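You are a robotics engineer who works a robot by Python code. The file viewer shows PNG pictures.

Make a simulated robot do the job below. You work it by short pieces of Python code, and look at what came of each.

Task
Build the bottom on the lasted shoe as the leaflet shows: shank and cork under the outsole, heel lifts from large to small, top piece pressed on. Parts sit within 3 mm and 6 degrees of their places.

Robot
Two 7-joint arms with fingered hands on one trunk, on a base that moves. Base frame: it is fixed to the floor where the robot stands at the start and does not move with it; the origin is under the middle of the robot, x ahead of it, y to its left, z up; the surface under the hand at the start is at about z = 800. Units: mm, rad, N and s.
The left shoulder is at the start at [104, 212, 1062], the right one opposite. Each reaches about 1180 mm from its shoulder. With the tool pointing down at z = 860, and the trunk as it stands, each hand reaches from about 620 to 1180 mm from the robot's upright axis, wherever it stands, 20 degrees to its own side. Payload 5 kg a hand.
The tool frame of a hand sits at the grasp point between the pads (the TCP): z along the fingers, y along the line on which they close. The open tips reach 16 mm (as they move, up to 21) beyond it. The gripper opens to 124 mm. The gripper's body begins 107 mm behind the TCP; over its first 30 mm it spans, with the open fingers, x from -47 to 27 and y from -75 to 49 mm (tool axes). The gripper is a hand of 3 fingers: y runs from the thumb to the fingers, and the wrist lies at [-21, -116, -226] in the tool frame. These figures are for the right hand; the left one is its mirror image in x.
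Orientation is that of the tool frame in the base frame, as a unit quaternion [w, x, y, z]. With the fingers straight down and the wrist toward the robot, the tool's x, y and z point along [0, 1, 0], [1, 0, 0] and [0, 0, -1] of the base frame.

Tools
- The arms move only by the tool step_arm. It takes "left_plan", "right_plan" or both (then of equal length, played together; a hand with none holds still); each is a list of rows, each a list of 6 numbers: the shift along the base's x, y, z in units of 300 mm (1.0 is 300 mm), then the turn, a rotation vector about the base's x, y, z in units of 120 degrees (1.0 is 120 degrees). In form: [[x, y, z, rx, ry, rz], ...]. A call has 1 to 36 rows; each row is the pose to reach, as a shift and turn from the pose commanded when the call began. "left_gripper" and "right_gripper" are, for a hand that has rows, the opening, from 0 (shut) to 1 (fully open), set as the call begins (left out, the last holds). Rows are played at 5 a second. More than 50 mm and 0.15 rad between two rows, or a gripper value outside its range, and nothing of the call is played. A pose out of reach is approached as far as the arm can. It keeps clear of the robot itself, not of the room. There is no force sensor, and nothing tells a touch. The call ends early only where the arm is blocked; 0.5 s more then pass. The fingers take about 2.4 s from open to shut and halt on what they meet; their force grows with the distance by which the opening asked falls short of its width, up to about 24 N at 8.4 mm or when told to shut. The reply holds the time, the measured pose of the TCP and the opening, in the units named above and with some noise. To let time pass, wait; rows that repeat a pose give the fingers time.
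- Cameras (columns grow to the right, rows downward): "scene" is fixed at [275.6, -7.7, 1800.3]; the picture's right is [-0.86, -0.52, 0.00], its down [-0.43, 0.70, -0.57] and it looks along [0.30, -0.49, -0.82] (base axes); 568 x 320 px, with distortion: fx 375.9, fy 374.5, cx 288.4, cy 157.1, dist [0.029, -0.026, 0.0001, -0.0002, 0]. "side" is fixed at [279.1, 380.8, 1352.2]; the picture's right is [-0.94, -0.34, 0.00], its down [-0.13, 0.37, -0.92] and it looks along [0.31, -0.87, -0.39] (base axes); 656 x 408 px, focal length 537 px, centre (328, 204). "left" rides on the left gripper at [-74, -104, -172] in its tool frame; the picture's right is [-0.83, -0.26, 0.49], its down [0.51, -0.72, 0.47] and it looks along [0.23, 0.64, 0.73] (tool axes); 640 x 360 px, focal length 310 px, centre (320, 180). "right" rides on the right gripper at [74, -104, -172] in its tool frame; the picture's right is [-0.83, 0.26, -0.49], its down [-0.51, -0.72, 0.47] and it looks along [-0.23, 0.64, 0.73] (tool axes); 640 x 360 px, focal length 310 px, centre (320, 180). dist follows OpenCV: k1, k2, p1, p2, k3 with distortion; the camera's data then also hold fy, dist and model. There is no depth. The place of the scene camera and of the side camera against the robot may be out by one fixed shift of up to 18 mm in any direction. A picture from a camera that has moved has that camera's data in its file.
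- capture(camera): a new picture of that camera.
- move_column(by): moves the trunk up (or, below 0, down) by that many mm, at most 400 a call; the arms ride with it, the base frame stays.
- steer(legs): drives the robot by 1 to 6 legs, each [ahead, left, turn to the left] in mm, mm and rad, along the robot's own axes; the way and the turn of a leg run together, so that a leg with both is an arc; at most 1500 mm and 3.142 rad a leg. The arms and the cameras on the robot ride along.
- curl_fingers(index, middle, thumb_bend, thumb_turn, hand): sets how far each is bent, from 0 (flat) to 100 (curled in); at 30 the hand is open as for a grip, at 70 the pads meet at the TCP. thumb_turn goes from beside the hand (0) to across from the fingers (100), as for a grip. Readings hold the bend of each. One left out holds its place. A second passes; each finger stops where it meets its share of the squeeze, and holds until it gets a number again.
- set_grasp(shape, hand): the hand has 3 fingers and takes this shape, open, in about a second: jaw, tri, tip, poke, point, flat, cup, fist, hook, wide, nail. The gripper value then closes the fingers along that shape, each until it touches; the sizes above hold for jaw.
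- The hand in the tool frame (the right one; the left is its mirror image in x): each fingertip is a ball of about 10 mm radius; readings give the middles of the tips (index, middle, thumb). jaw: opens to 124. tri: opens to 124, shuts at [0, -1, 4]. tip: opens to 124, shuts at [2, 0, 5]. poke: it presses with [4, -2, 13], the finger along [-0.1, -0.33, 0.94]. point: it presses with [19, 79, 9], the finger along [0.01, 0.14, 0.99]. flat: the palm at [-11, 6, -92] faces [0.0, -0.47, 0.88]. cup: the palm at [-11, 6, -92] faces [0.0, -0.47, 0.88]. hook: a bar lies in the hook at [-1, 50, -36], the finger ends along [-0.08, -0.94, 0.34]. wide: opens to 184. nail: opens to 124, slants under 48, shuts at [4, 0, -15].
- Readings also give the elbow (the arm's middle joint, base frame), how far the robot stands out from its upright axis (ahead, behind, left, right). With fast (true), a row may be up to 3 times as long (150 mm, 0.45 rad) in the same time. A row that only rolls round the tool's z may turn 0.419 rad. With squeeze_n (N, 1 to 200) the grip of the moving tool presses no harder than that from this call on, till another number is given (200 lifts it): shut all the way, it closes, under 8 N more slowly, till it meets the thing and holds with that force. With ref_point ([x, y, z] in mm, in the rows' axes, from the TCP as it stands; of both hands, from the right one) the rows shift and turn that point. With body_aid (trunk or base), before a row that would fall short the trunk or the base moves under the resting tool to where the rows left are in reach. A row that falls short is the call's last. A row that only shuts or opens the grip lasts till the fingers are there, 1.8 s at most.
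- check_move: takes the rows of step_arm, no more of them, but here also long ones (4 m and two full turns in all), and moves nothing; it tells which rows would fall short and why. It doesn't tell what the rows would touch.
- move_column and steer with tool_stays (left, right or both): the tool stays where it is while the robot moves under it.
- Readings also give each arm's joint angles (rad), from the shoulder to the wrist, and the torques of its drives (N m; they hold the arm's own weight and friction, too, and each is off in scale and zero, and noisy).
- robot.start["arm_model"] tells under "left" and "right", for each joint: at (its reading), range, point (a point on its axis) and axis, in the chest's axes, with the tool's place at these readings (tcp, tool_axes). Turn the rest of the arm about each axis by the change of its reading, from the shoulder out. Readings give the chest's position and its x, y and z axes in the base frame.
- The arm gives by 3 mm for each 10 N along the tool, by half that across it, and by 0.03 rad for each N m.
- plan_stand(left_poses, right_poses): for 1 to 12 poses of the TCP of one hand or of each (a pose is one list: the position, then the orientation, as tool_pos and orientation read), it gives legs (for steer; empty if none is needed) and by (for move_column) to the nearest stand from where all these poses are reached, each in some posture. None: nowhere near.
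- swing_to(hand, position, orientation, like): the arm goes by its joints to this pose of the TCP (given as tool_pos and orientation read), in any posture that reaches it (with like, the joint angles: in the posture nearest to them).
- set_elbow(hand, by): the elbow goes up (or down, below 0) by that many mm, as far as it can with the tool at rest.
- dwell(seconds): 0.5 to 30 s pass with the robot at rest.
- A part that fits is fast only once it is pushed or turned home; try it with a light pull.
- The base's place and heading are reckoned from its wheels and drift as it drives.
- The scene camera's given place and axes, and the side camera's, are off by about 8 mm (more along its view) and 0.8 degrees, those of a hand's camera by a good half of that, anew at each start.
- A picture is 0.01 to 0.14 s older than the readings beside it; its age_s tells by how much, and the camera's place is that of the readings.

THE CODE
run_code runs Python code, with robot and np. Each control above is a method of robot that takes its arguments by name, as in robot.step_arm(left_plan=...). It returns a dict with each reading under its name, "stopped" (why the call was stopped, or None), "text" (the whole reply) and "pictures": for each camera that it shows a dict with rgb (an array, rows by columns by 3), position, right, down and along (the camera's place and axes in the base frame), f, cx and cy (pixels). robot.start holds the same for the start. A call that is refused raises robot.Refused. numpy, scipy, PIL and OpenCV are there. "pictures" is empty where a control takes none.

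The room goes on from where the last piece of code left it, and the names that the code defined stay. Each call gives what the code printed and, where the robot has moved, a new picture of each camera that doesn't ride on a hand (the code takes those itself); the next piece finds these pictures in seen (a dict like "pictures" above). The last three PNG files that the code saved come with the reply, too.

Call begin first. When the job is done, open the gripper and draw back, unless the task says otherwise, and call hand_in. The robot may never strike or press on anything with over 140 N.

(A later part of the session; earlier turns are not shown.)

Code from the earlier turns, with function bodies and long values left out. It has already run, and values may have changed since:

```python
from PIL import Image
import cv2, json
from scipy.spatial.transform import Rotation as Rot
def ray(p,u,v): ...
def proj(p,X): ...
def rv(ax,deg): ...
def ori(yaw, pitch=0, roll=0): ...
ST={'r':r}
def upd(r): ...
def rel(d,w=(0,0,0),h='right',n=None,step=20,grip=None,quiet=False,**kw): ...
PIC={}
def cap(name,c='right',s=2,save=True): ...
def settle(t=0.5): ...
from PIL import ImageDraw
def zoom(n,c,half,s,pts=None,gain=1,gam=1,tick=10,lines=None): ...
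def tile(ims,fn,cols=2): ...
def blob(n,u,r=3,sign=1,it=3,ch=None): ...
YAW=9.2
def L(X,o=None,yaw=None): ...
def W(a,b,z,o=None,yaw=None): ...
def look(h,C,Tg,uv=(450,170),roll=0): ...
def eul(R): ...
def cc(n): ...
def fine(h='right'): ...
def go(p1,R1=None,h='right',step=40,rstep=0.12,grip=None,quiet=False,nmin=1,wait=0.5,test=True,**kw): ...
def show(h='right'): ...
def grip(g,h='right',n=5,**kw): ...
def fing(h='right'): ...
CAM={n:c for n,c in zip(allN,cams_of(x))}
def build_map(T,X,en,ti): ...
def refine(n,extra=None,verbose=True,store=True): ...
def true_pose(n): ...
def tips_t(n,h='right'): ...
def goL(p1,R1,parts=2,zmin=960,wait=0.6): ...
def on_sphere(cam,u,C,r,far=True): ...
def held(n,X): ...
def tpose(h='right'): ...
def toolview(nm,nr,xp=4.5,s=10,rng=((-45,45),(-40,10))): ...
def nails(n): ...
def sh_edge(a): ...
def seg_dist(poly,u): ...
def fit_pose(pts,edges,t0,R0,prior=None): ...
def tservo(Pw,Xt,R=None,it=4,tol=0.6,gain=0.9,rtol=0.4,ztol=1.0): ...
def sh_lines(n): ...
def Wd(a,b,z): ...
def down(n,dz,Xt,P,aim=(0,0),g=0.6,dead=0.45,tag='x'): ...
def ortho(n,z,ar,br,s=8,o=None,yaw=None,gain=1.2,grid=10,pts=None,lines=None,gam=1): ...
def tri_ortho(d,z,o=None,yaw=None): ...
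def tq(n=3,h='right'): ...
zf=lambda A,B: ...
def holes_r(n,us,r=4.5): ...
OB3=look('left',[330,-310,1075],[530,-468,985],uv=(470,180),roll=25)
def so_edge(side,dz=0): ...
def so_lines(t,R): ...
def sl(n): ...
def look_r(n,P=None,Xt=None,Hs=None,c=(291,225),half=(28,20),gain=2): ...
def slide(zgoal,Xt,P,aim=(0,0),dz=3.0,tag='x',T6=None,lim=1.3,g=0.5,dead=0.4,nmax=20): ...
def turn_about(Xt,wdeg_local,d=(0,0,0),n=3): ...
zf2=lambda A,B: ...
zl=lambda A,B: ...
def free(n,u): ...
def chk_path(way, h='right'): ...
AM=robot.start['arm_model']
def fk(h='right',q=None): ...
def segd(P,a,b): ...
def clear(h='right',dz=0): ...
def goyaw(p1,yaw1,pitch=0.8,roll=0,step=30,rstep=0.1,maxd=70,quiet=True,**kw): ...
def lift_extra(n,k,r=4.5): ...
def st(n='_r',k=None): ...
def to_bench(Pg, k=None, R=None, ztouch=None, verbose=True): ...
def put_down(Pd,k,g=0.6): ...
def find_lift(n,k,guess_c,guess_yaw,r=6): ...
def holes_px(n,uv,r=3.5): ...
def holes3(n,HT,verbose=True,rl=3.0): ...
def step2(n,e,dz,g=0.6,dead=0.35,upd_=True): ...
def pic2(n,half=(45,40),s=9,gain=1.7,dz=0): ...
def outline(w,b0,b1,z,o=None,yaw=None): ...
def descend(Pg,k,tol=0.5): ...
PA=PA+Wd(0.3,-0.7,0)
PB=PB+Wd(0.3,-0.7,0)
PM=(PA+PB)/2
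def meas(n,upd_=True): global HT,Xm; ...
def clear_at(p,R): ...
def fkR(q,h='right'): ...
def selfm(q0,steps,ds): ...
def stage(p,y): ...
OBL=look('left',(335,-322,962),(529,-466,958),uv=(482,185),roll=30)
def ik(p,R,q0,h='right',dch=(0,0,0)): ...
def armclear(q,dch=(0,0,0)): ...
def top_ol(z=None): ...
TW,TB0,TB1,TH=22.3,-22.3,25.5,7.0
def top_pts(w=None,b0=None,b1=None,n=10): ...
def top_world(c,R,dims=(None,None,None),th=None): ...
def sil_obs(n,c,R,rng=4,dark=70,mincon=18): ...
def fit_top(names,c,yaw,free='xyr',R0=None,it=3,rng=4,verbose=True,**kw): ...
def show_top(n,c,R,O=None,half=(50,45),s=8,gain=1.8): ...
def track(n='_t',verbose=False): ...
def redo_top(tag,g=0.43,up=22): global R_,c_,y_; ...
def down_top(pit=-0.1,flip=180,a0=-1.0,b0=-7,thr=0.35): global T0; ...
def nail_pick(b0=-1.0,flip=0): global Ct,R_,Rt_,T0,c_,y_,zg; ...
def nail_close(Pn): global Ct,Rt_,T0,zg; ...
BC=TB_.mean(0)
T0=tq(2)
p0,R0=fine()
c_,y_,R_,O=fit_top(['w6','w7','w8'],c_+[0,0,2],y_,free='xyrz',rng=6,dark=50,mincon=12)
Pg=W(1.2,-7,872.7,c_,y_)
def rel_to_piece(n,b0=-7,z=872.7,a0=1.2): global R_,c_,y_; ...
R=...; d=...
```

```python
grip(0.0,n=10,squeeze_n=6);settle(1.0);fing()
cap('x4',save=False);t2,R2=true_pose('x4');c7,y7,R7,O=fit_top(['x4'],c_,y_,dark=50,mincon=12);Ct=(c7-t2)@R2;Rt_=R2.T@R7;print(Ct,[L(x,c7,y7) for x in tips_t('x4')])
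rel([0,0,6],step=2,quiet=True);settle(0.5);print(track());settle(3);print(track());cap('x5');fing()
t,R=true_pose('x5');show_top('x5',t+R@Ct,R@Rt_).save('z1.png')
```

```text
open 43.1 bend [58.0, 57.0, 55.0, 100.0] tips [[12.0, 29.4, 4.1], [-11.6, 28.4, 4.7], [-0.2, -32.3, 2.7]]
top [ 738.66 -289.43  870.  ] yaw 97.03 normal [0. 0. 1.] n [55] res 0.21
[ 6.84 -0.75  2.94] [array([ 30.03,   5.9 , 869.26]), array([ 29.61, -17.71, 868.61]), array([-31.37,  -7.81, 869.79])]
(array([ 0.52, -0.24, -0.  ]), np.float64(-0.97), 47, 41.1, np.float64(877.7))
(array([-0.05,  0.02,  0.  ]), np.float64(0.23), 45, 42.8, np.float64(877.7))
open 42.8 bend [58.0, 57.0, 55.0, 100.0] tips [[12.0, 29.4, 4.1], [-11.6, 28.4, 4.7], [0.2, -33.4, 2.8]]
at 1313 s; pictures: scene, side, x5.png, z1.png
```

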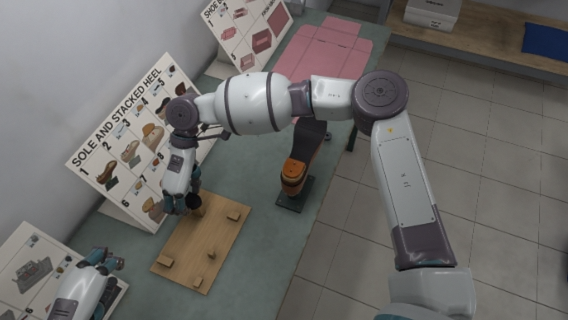

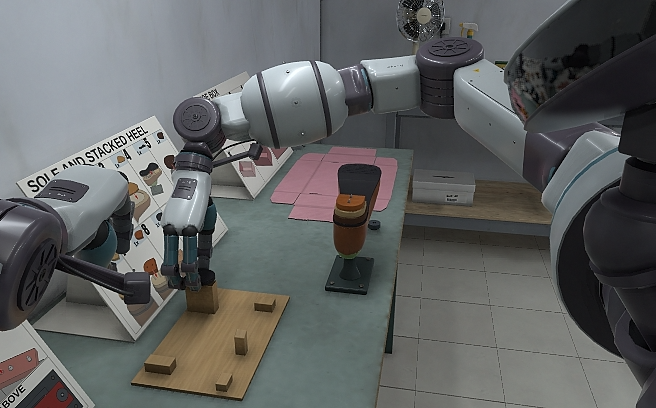

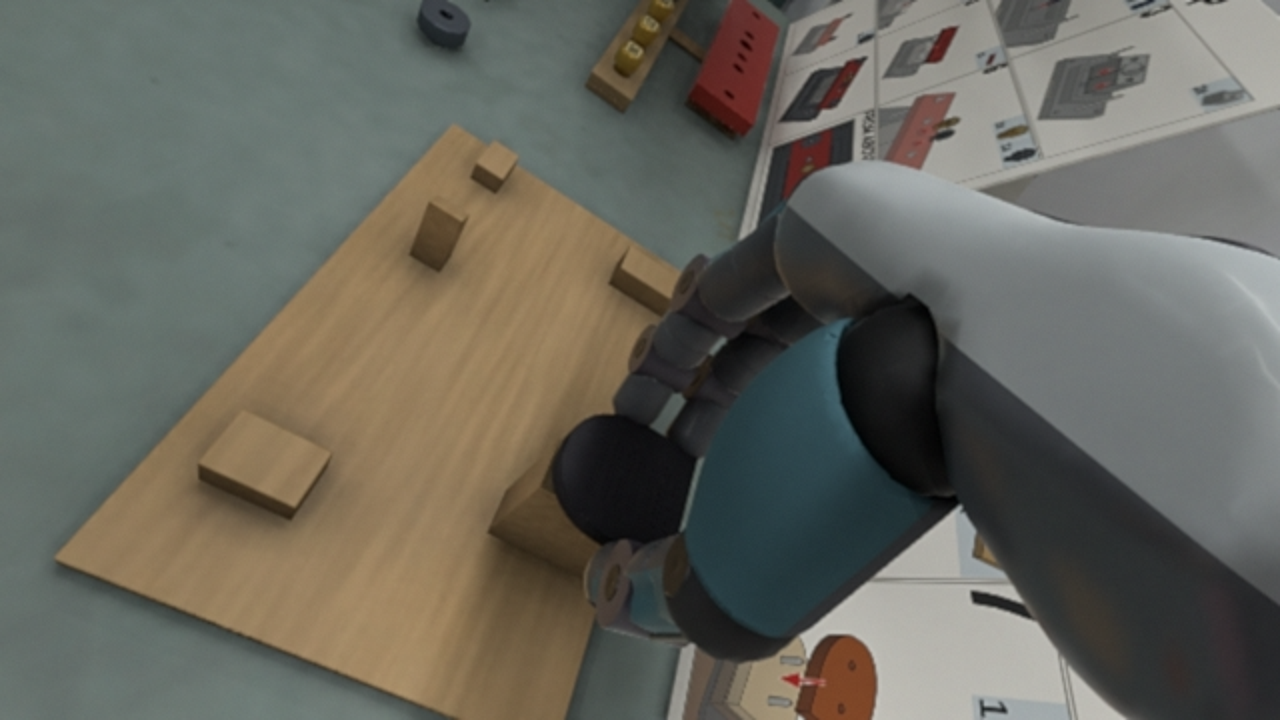

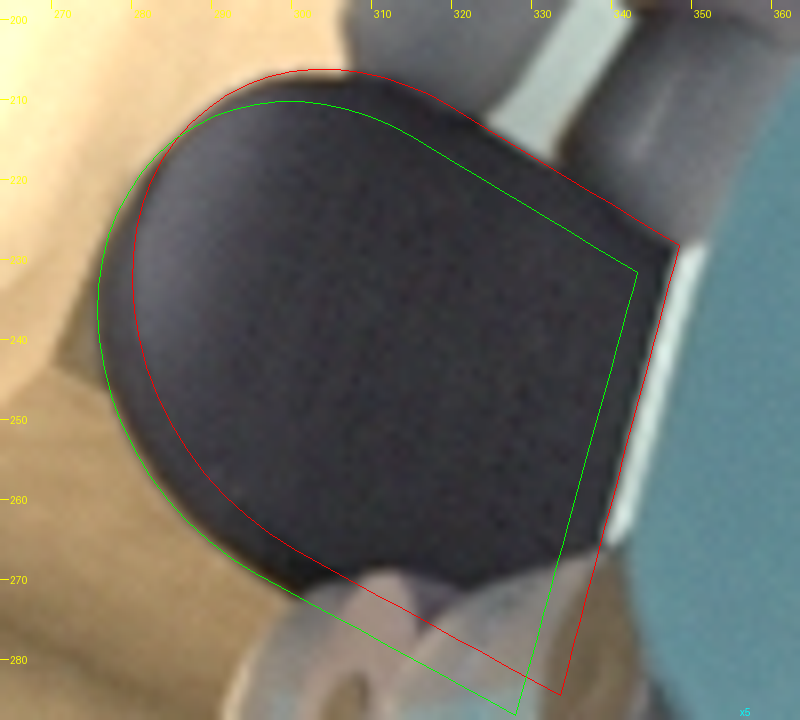

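```python
Rlev=rv([0,0,1],YAW-y7)@R2;print(eul(Rlev))
rel([0,0,20],step=7,quiet=True)
goyaw([730,-320,905],50,pitch=0.8,step=14,rstep=0.06);print(track(),clear(),ST['r']['right_elbow'])
goyaw([730,-340,905],10,pitch=0.8,step=14,rstep=0.06);print(track(),clear(),ST['r']['right_elbow'])
upd(robot.set_elbow(hand='right',by=60));settle(0.5);show()
go([700,-400,1050],Rlev,step=16,quiet=True,wait=0)
Pt=PM+[0,0,85]-Rlev@Ct;go(Pt,Rlev,step=14);print(track())
goL(*OB3,parts=3);goL(*OBL,parts=1)
cap('y0',save=False);cap('y0l','left');refine('y0');refine('y0l');t,R=true_pose('y0');print(track())
n='y0l';X=t+R@Ct;im=zoom(n,proj(cc(n),X),(50,40),10,gain=3,gam=0.6,pts=[proj(cc(n),[X+R@Rt_@[0,b,-7] for b in(12,-12)])]);im.save('z1.png')
```

```text
[10.61  0.07  0.79]
(array([0.06, 0.12, 0.  ]), np.float64(-0.43), 44, 42.8, np.float64(905.5)) {'upper': (249, 'last'), 'fore': (100, 'last'), 'wrist': (126, 'last'), 'hand': (111, 'leaflet'), 'cam': (122, 'last')} [289.2, -633.1, 1209.9]
(array([0.05, 0.18, 0.  ]), np.float64(-0.58), 46, 42.8, np.float64(905.2)) {'upper': (292, 'last'), 'fore': (102, 'last'), 'wrist': (105, 'last'), 'hand': (113, 'leaflet'), 'cam': (154, 'last')} [266.6, -628.4, 1254.9]
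right t 1323.3 pos [ 728.13 -340.12  904.94] yaw,roll,pitch [10.07 -0.14  0.82] open 39.8 q [ 0.06  2.15  0.39  2.04  1.38 -0.61  0.84] elb [272.9, -604.1, 1300.9]
right t 1329.6 pos [ 530.61 -473.83 1068.5 ] yaw,roll,pitch [10.51  0.13  0.69] open 41.1 q [ 0.84  1.26  0.54  2.19  1.49 -1.75  0.33] elb [156.5, -674.0, 970.0]
(array([-0.25, -0.64, -0.01]), np.float64(-0.25), 45, 41.1, np.float64(1068.5))
left t 1333.5 pos [ 531.14 -337.16 1015.39] yaw,roll,pitch [-28.06  -2.29  41.76] open 11.9 q [ 2.06 -0.03 -1.45  2.21  0.13 -1.76  1.46] elb [571.9, 161.5, 1029.6]
left t 1335.4 pos [ 547.13 -346.02  974.39] yaw,roll,pitch [-27.19  -0.78  62.35] open 11.9 q [ 1.99 -0.02 -1.72  2.16 -0.42 -1.73  1.56] elb [565.3, 164.4, 988.3]
y0 n 301 d [-0.08 -1.09  0.49] [ 0.02 -0.05 -0.09] res 1.21 -> 0.26
y0l n 103 d [ 0.04 -0.15  0.07] [0.02 0.   0.01] res 0.35 -> 0.35
(array([-0.26, -0.63, -0.01]), np.float64(-0.2), 44, 41.1, np.float64(1068.2))
at 1335 s; pictures: scene, side, y0l.png, z1.png
```

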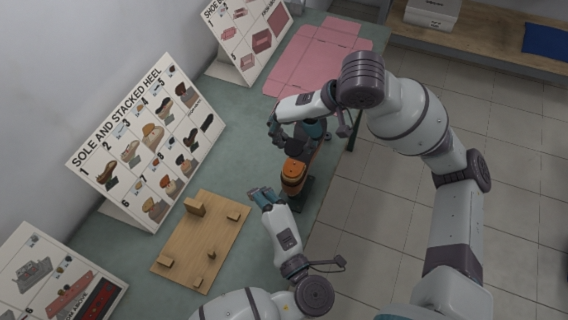

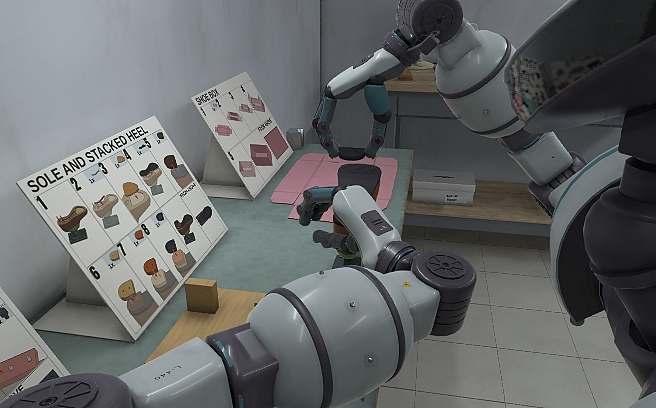

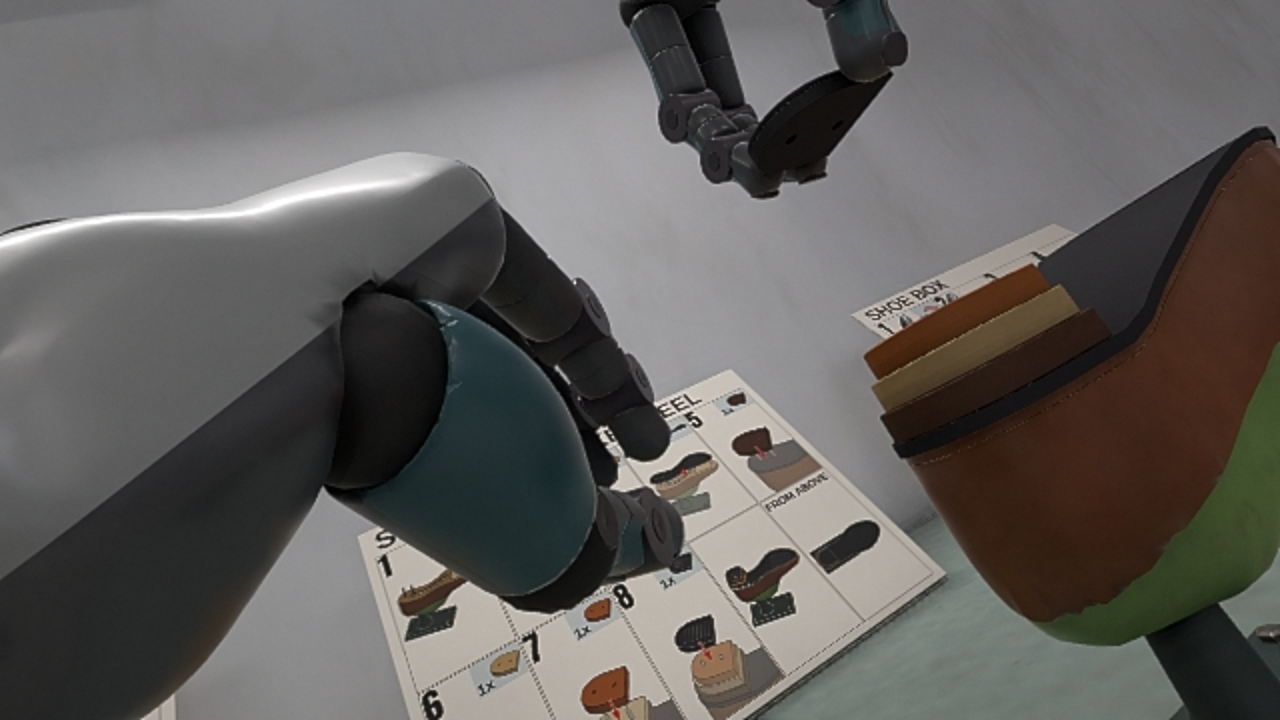

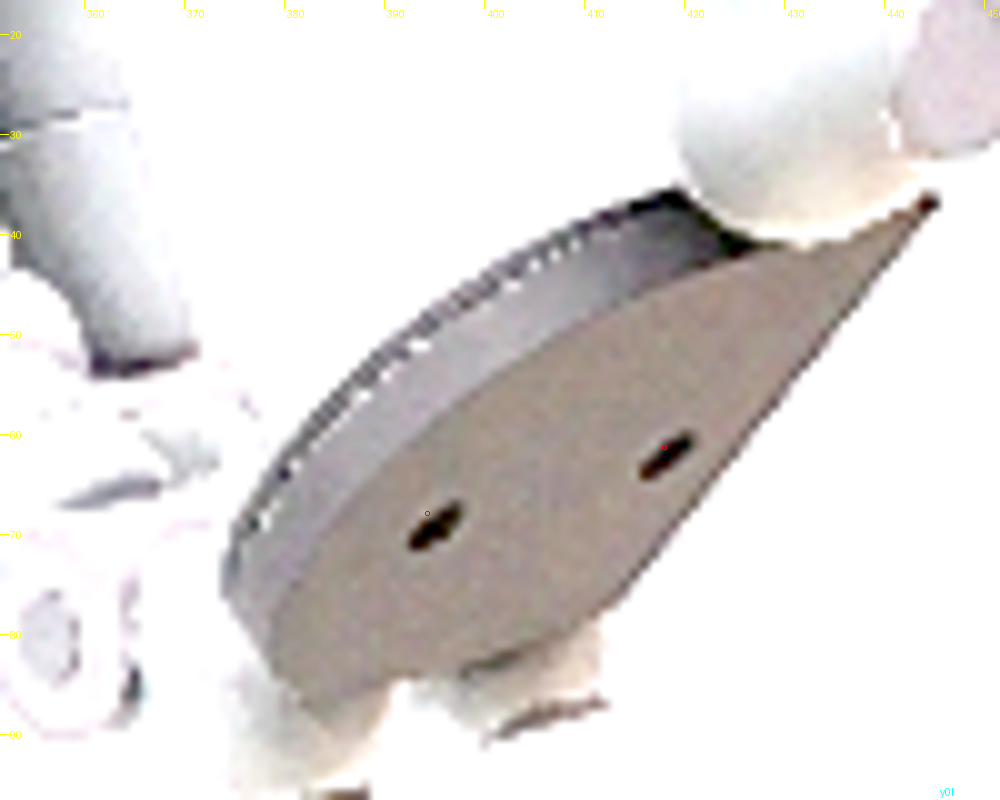

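```python
t,R=true_pose('y0');cP,yP,RP,O=fit_top(['y0','y0l'],t+R@Ct,0,R0=R@Rt_,free='xyrzt',rng=3.5,dark=42,mincon=25)
hl=[blob('y0l',u,3.5,-1) for u in((395,69.2),(418,62))];print(hl)
nrm=RP[:,2];Hh=[]
for u in hl:
    o_=cc('y0l')['position'];d_=ray(cc('y0l'),*u);d_=d_[1] if isinstance(d_,tuple) else d_
    X=o_+d_*((cP-TH*nrm-o_)@nrm)/(d_@nrm);Hh.append(X);print((X-cP)@RP)
print('tool',(cP-t)@R,Ct)
tile([show_top(n,cP,RP,O,half=(48,44),s=9,gain=g_) for n,g_ in(('y0',1.8),('y0l',2.2))],'z1.png',2)
```

```text
top [ 528.75 -467.21 1065.21] yaw 9.1 normal [-0.01  0.01  1.  ] n [38, 47] res 0.13
[array([395.03,  69.36]), array([418.16,  62.19])]
[ 0.99 11.85 -7.  ]
[  0.68 -11.58  -7.  ]
tool [ 6.39 -0.96  3.62] [ 6.84 -0.75  2.94]
at 1335 s; pictures: z1.png
```

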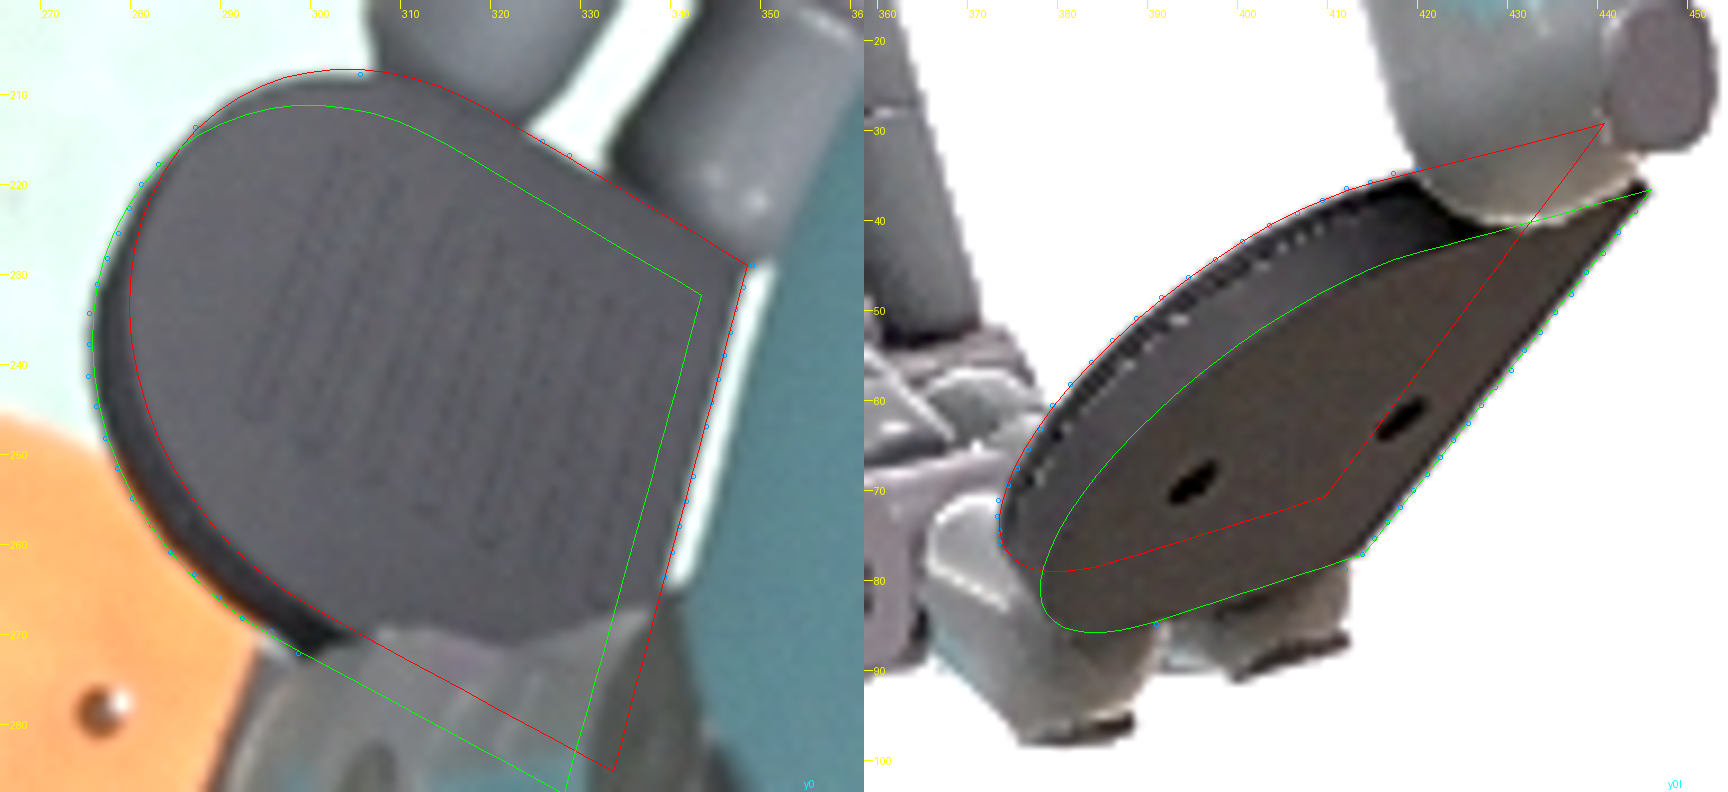

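```python
Ct=(cP-t)@R;Rt_=R.T@RP
def meas_top(n,upd_=False,free='xyrz'):
    global Ct,Rt_
    cap(n,save=False);cap(n+'l','left',save=False);refine(n,verbose=False);refine(n+'l',verbose=False);t,R=true_pose(n)
    c,y,RP,O=fit_top([n,n+'l'],t+R@Ct,0,R0=R@Rt_,free=free,rng=3.0,dark=42,mincon=22,verbose=False);MT_[n]=(c,RP,O)
    e=L(c)-L(PM)-[0,0,TH];e2=L(t+R@Ct)-L(PM)-[0,0,TH];tq_=np.array(ST['r']['right_joint torques'])
    print(n,'fit',e,'yaw',round(y-YAW,2),'tool',e2,'n',[len(v) for v in O.values()],'open',ST['r']['right_opening'],'tq',tq_[[3,4,5,6]])
    return e,e2,tq_
MT_={}
def pic_top(n,half=(55,45),s=8):
    c,RP,O=MT_[n];ims=[]
    for m,g_ in((n,1.4),(n+'l',1.9)):
        X=top_world(c,RP);N=len(X)//2;uv=proj(cc(m),X)
        ims.append(zoom(m,uv.mean(0)+([0,6] if m!=n else [-6,4]),half,s,lines=[np.r_[uv[:N],uv[:1]],np.r_[uv[N:],uv[N:N+1]]],pts=[proj(cc(m),[PA,PB]),proj(cc(m),[c+RP@[0,b,-TH] for b in(12,-12)])],gain=g_,gam=0.85))
    return ims
t,R=st();rel(PM+[0,0,TH+26]-(t+R@Ct),step=8,quiet=True);settle(0.5)
t,R=st();rel((PM+[0,0,TH+14]-(t+R@Ct))*[.7,.7,1],step=3,quiet=True);settle(0.5)
e,e2,T_=meas_top('y1');tile(pic_top('y1'),'z1.png',2);print(clear(dz=-20))
```

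```text
y1 fit [ 0.21 -0.17 13.78] yaw -0.34 tool [-0.04  0.06 14.41] n [30, 49] open 41.1 tq [ 0.68 -0.17  1.63  0.19]
{'upper': (307, 'last'), 'fore': (150, 'last'), 'wrist': (139, 'last'), 'hand': (53, 'last'), 'cam': (181, 'last')}
at 1339 s; pictures: scene, side, z1.png
```

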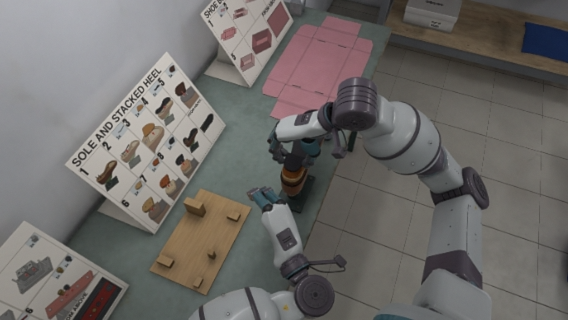

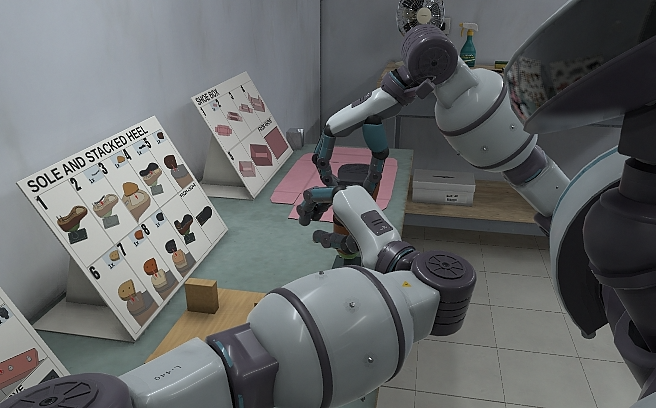

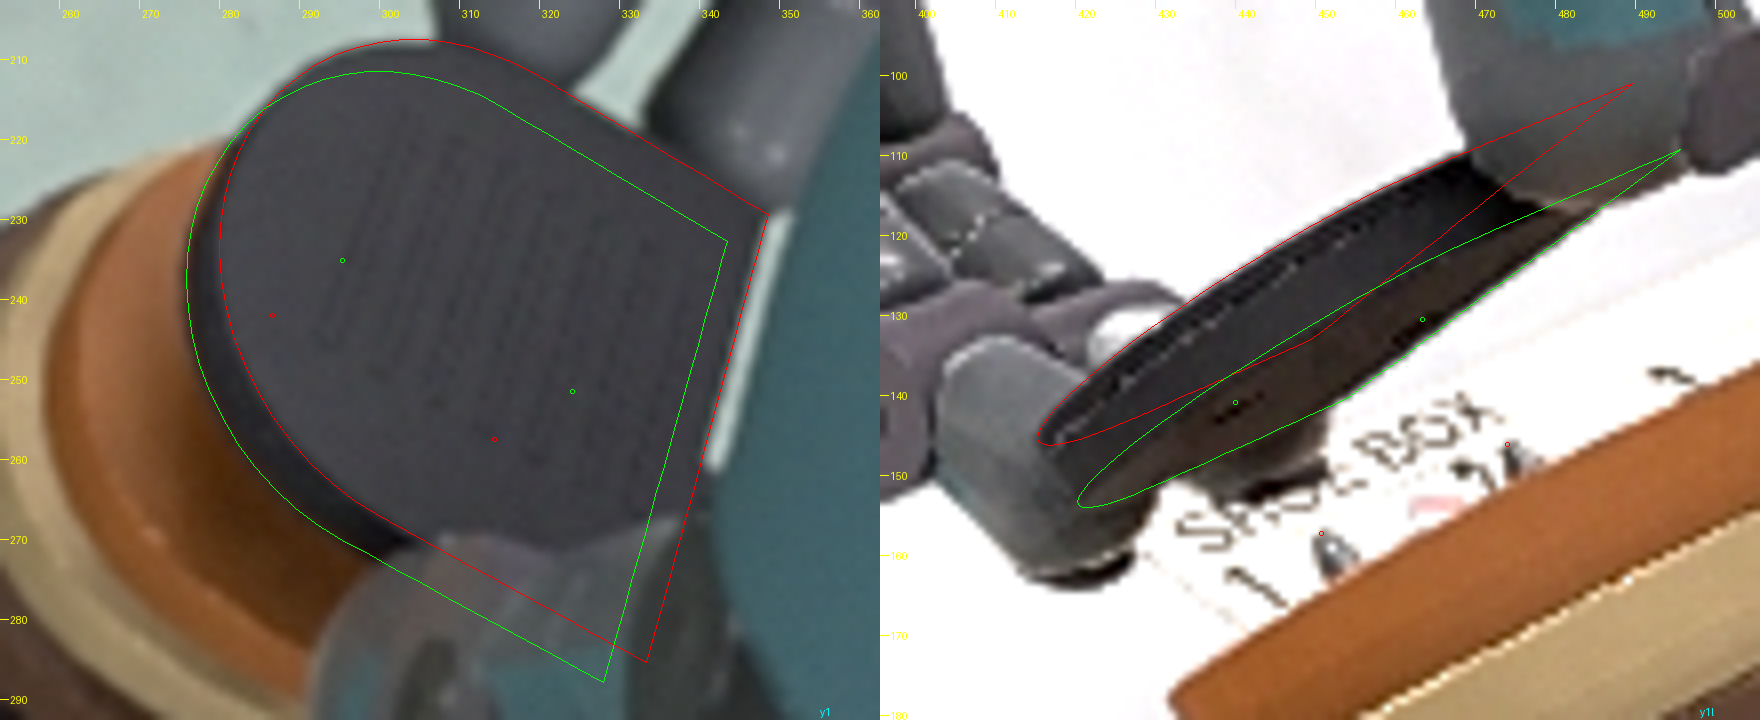

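```python
def step3(n,e,dz,g=0.6,dead=0.35):
    c=-g*np.where(np.abs(e[:2])>dead,e[:2],0);rel(Wd(c[0],c[1],-dz),n=max(1,int(dz/2)),quiet=True);settle(0.5);return meas_top(n)
mix=lambda e,e2:0.6*e+0.4*e2
e,e2,T_=step3('y2',mix(e,e2),7.0)
e,e2,T_=step3('y3',mix(e,e2),max(0.5,e[2]-2.5))
for i in range(4,8):
    e,e2,T_=step3('y%d'%i,mix(e,e2),1.6)
    if T_[5]<1.05 or e[2]<-3.5:break
tile(pic_top('y%d'%i),'z1.png',2)
```

```text
y2 fit [0.77 0.63 7.18] yaw -0.16 tool [0.95 0.71 7.35] n [29, 49] open 41.1 tq [0.61 0.01 1.48 0.04]
y3 fit [ 0.34 -0.02  2.2 ] yaw -1.09 tool [0.2  0.04 2.82] n [29, 45] open 41.1 tq [ 2.46 -0.07  1.64  0.41]
y4 fit [0.17 0.13 1.1 ] yaw -1.05 tool [0.19 0.11 1.52] n [31, 44] open 41.1 tq [ 1.82  0.02  1.56 -0.03]
y5 fit [-0.02 -0.02 -0.99] yaw -0.39 tool [ 0.16 -0.04 -0.93] n [30, 51] open 41.1 tq [ 1.58 -0.09  1.68  0.23]
y6 fit [-0.34 -0.09 -2.65] yaw -0.59 tool [-0.51 -0.1  -2.61] n [28, 53] open 41.1 tq [ 3.02  0.14  1.23 -0.15]
y7 fit [-0.43 -0.04 -3.54] yaw -0.15 tool [-0.45  0.08 -3.92] n [35, 37] open 41.7 tq [0.49 0.17 1.28 0.31]
at 1346 s; pictures: scene, side, z1.png
```

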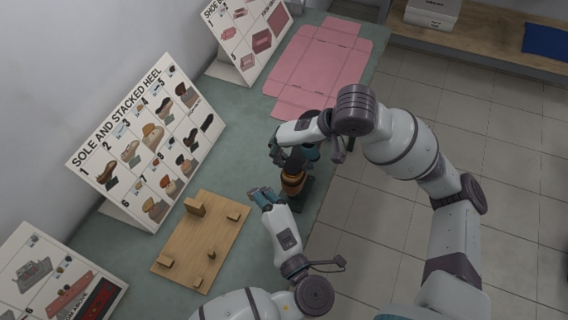

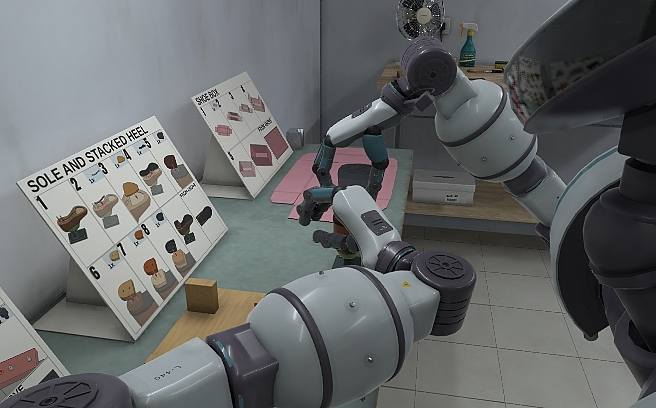

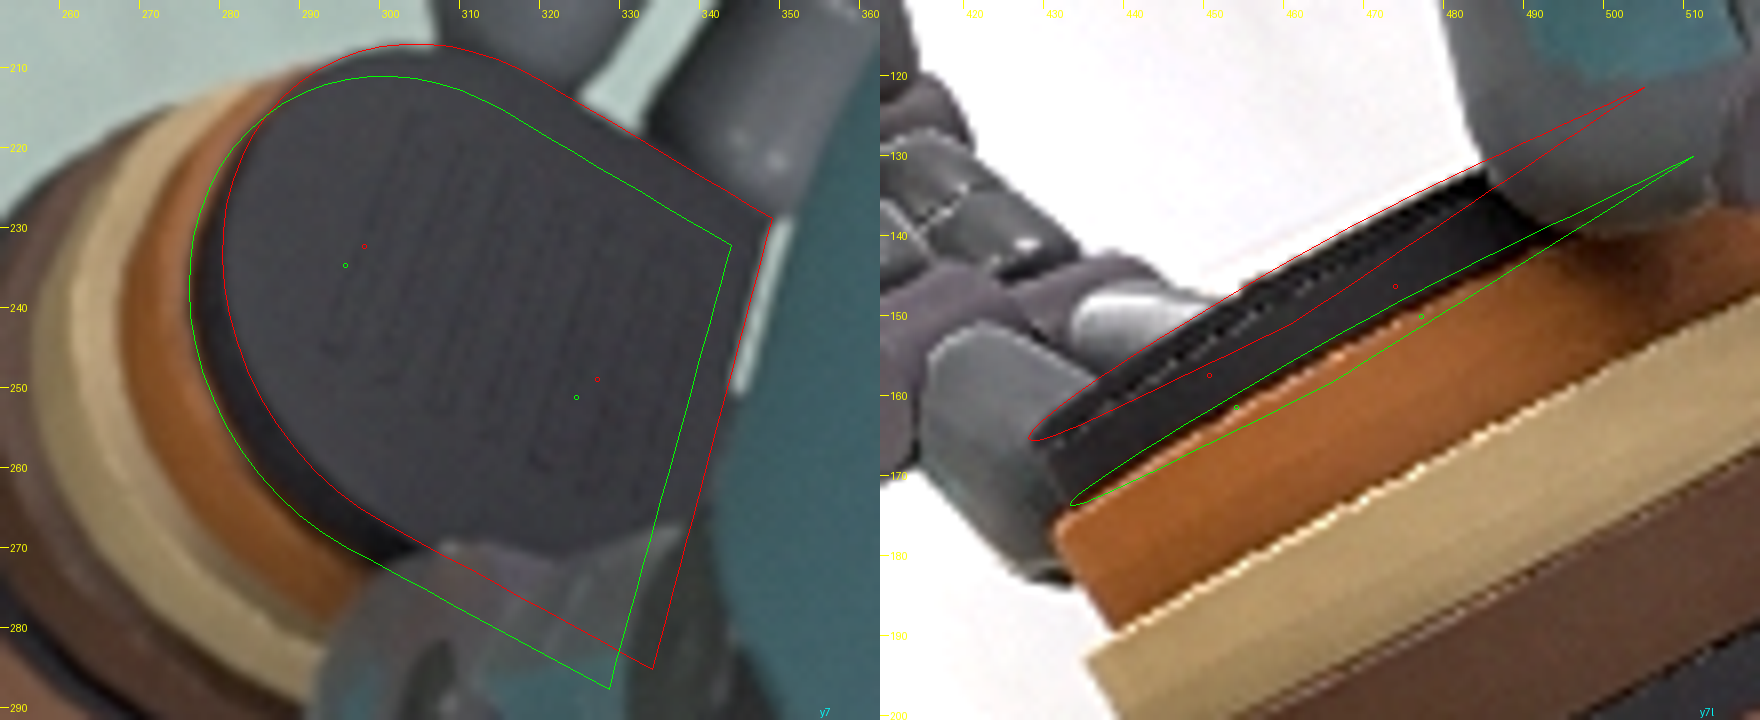

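```python
for i in range(8,11):
    e,e2,T_=step3('y%d'%i,mix(e,e2),1.2)
    if T_[5]<0.7:break
rel([0,0,0.8],quiet=True)
grip(0.48,n=6,squeeze_n=200);settle(0.5);fing()
rel([0,0,10],step=4,quiet=True);rel([0,0,30],step=10,quiet=True);settle(0.5)
def look_top(n,c0):
    cap(n);cap(n+'l','left',save=False);refine(n,verbose=False);refine(n+'l',verbose=False)
    c,y,RP,O=fit_top([n,n+'l'],c0,YAW,free='xyrzt',rng=3.0,dark=42,mincon=15);MT_[n]=(c,RP,O);print('rel pins',L(c)-L(PM),'top z',c[2]);return c
cT=look_top('y11',PM+[0,0,2.5]);ims=pic_top('y11');ims.append(zoom('y11l',proj(cc('y11l'),PM+[0,0,-4]),(55,45),8,gain=1.7,gam=0.85));tile([ims[0],ims[2]],'z1.png',2)
```

```text
y8 fit [-0.35  0.3  -4.07] yaw 0.91 tool [-0.15  0.34 -5.16] n [35, 30] open 41.7 tq [2.   0.23 1.11 0.02]
y9 fit [-0.67 -0.11 -4.06] yaw 1.76 tool [-0.14  0.09 -5.39] n [31, 33] open 41.7 tq [0.86 0.44 0.53 0.32]
open 59.0 bend [51.0, 51.0, 51.0, 100.0] tips [[11.7, 39.6, 4.5], [-12.0, 39.2, 4.6], [0.0, -40.3, 3.4]]
top [ 528.85 -465.93  983.86] yaw 6.56 normal [-0.06  0.03  1.  ] n [25, 67] res 0.36
rel pins [-0.67  0.13  3.82] top z 983.8626410631788
at 1354 s; pictures: scene, side, y11.png, z1.png
```

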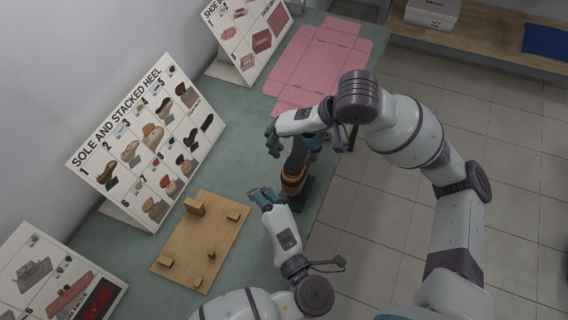

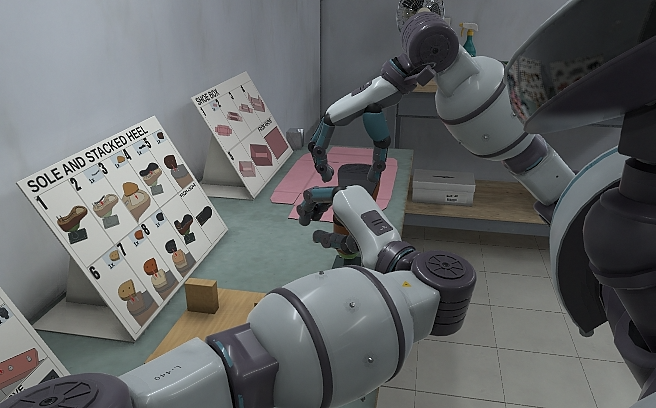

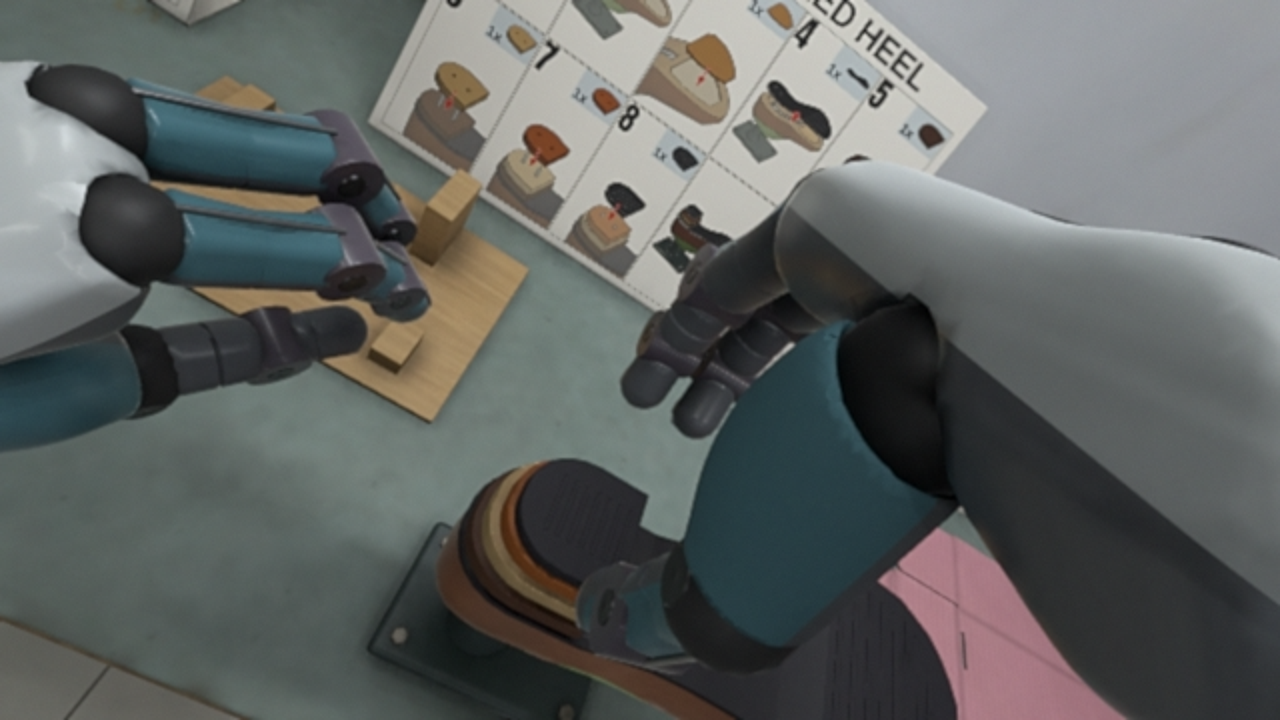

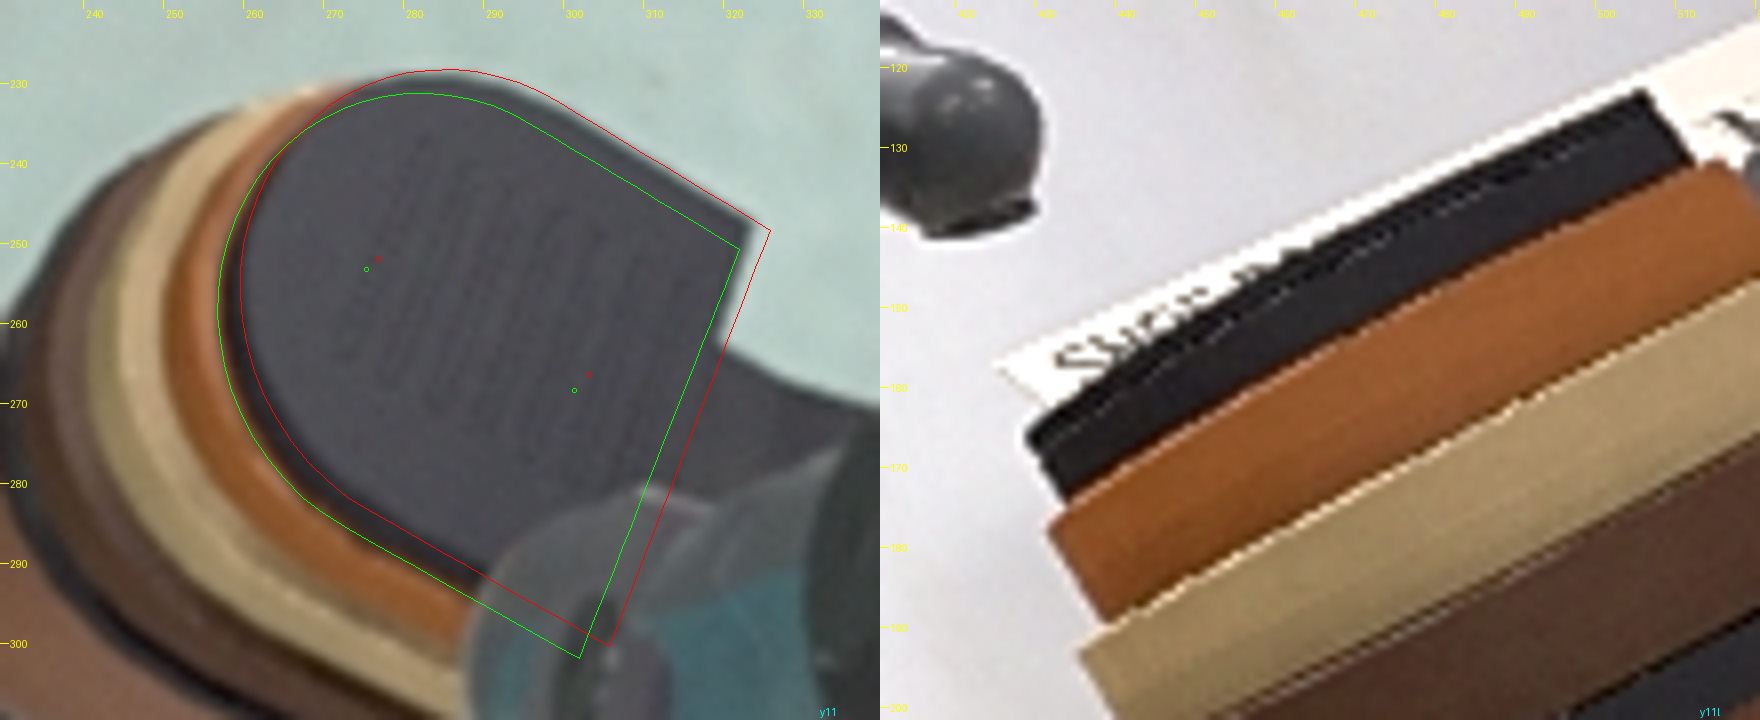

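```python
rel([0,0,25],step=12,quiet=True)
upd(robot.set_grasp(shape='poke',hand='right'));settle(0.5);fing()
OBL2=look('left',(335,-322,976),(529,-466,962),uv=(482,190),roll=30);print(OBL2[0]);goL(*OBL2,parts=1)
cap('z0l','left');refine('z0l');print(cc('z0l')['position'])
def side_img(n,s=12,gain=1.7):
    # upright view of the stack in the vertical plane through the pins' middle, square to the camera
    q=cc(n);d=PM-q['position'];d[2]=0;d/=np.linalg.norm(d);r_=np.array([d[1],-d[0],0])
    u=np.arange(-42,42,1/s);z=np.arange(1000,935,-1/s);U,Z=np.meshgrid(u,z);P=np.stack([PM[0]+U*r_[0],PM[1]+U*r_[1],Z],-1);uv=proj(q,P).astype(np.float32)
    im=Image.fromarray(np.clip((cv2.remap(PIC[n]['rgb'],uv[...,0],uv[...,1],cv2.INTER_CUBIC)/255.)**0.85*255*gain,0,255).astype(np.uint8));dr=ImageDraw.Draw(im)
    for zz in range(940,1000,5): Y=(1000-zz)*s;dr.line([(0,Y),(12,Y)],fill=(255,0,0));dr.text((14,Y-5),str(zz),fill=(255,0,0))
    for uu in range(-40,41,10): X=(uu+42)*s;dr.line([(X,0),(X,10)],fill=(255,0,0));dr.text((X+2,10),str(uu),fill=(255,0,0))
    dr.text((im.width-60,im.height-14),n,fill=(0,255,255));return im
side_img('z0l').save('z1.png')
```

```text
open 0.3 bend [71.0, 93.0, 100.0, 100.0] tips [[4.2, 0.7, 3.7], [-12.7, -4.5, -57.4], [8.7, -4.0, -49.9]]
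[ 546.69 -348.04  983.52]
left t 1358.1 pos [ 547.26 -348.    985.5 ] yaw,roll,pitch [-27.02  -0.2   61.46] open 11.9 q [ 2.   -0.03 -1.69  2.17 -0.38 -1.73  1.53] elb [563.9, 161.1, 991.1]
z0l n 86 d [ 0.36 -0.16 -0.11] [-0.01  0.02 -0.04] res 0.55 -> 0.46
[ 337.25 -321.42  972.74]
at 1358 s; pictures: scene, side, z0l.png, z1.png
```

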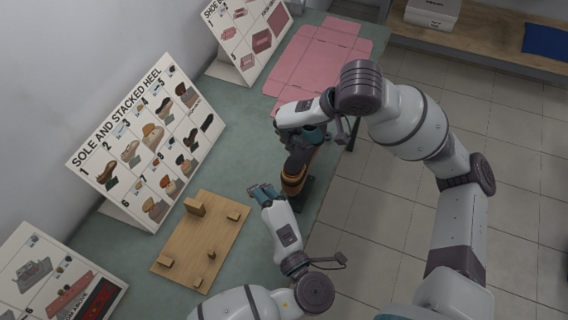

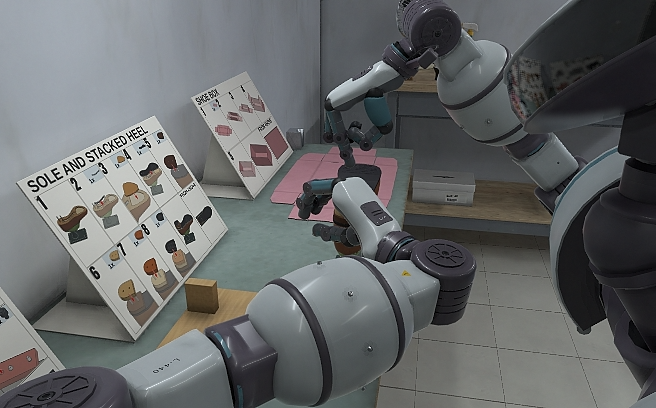

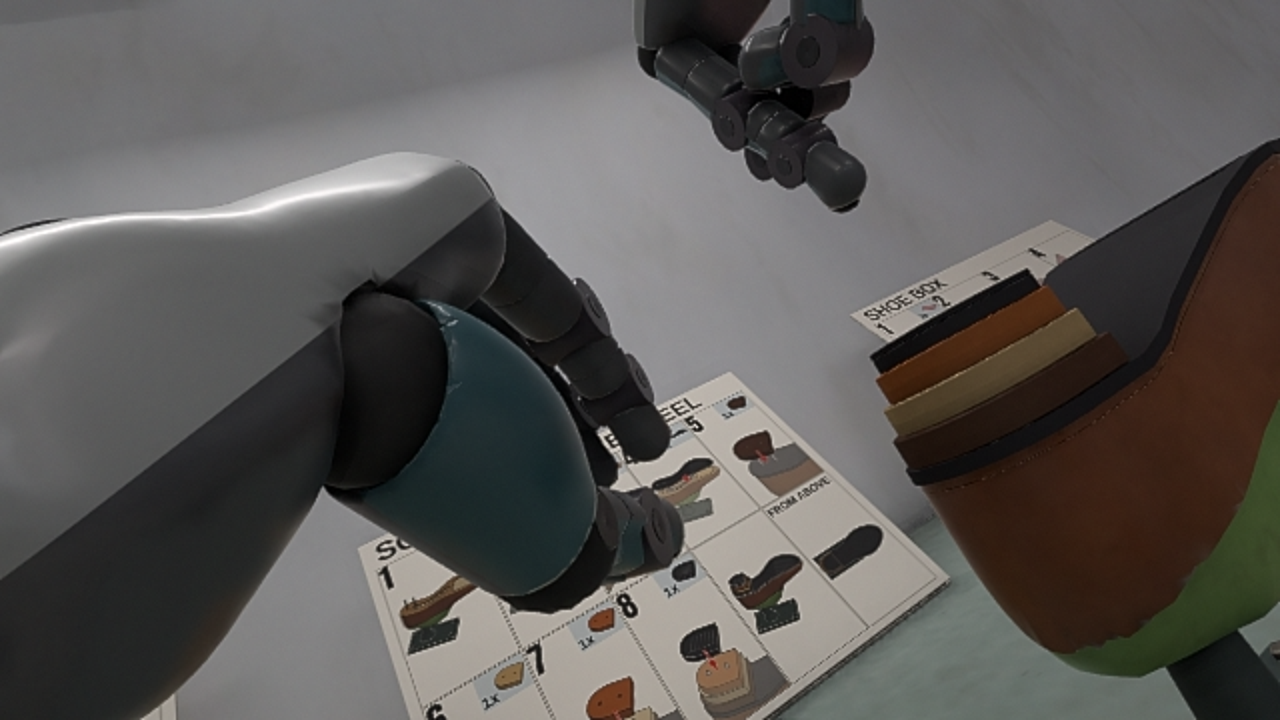

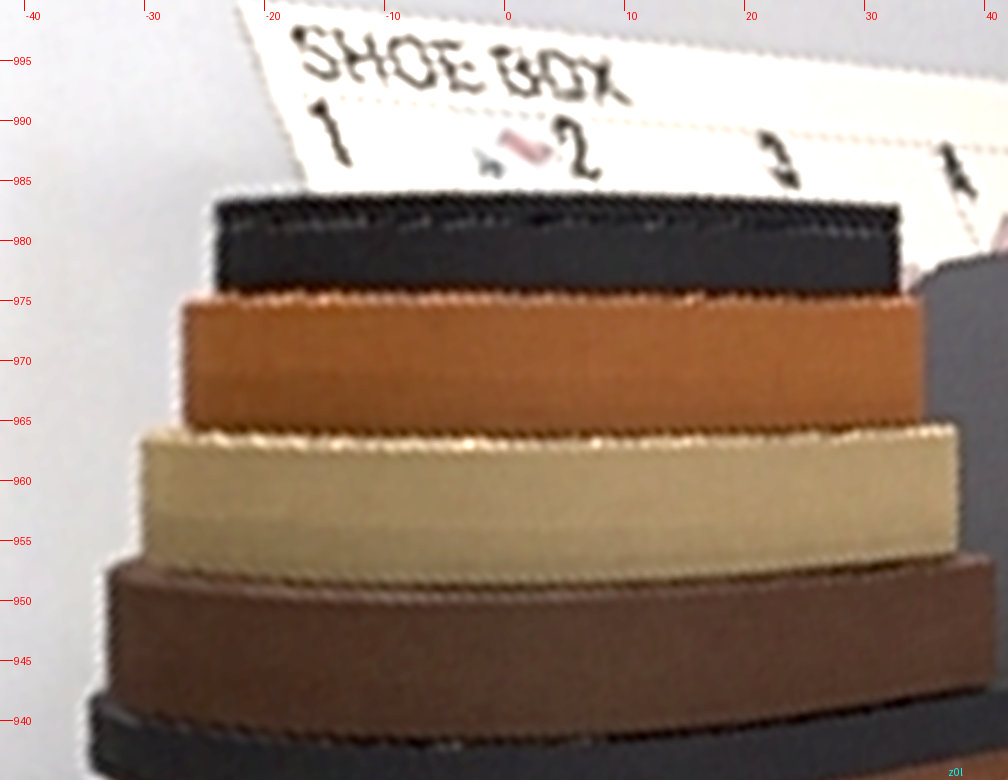

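```python
def jac(h='right',X=None):
    r=ST['r'];m=AM[h];q=np.array(r[h+'_joint angles']);R=np.eye(3);t=np.zeros(3);C=np.array(r['chest axes']).T;cols=[];X=fk(h)[7] if X is None else X
    for i in range(7):
        p=np.array(m['point'][i]);pw=C@(R@p+t)+np.array(r['chest position']);ax=C@R@np.array(m['axis'][i]);cols.append(np.cross(ax,X-pw)/1000)
        Q=Rot.from_rotvec(np.array(m['axis'][i])*(q[i]-m['at'][i])).as_matrix();t=R@(p-Q@p)+t;R=R@Q
    return np.array(cols)
def force(dT):
    sg=np.array([1.3,1.3,1.0,1.0,0.15,0.15,0.15]);J=jac();F=np.linalg.lstsq(J/sg[:,None],-dT/sg,rcond=None)[0];return F
Rp=ori(9.2,19);Xb=np.array([4.4,0.2,3.8]);ZT=983.3
P0=np.r_[PM[:2],ZT+9.8+25]-Rp@Xb
go(P0,Rp,step=10,rstep=0.06);print(clear(dz=-40))
tservo(np.r_[PM[:2],ZT+9.8+10],Xb,it=1,gain=0.8)
cap('z1r',save=False);refine('z1r',verbose=False);cap('z1l','left',save=False);refine('z1l',verbose=False);print(L(tips_t('z1r')[0])-L(PM))
tile([zoom('z1r',proj(cc('z1r'),PM+[0,0,5]),(55,45),8,gain=1.4,pts=[proj(cc('z1r'),[PM+[0,0,3.3]])]),zoom('z1l',proj(cc('z1l'),PM+[0,0,8]),(55,45),8,gain=1.7,pts=[proj(cc('z1l'),[PM+[0,0,3.3]])])],'z1.png',2)
```

```text
right t 1360.1 pos [ 529.56 -469.96 1023.28] yaw,roll,pitch [ 9.43  0.28 18.77] open 0.3 q [ 0.66  0.93  0.8   2.37  1.29 -1.63  0.2 ] elb [133.9, -611.6, 827.3]
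{'upper': (309, 'last'), 'fore': (159, 'last'), 'wrist': (131, 'last'), 'hand': (51, 'last'), 'cam': (174, 'last')}
 err(a,b,z) [ -0.1    0.04 -17.24] [0. 0. 0.]
 err(a,b,z) [ 0.13  1.11 -2.28] [0. 0. 0.]
[ 0.33 -1.29 25.61]
at 1362 s; pictures: scene, side, z1.png
```

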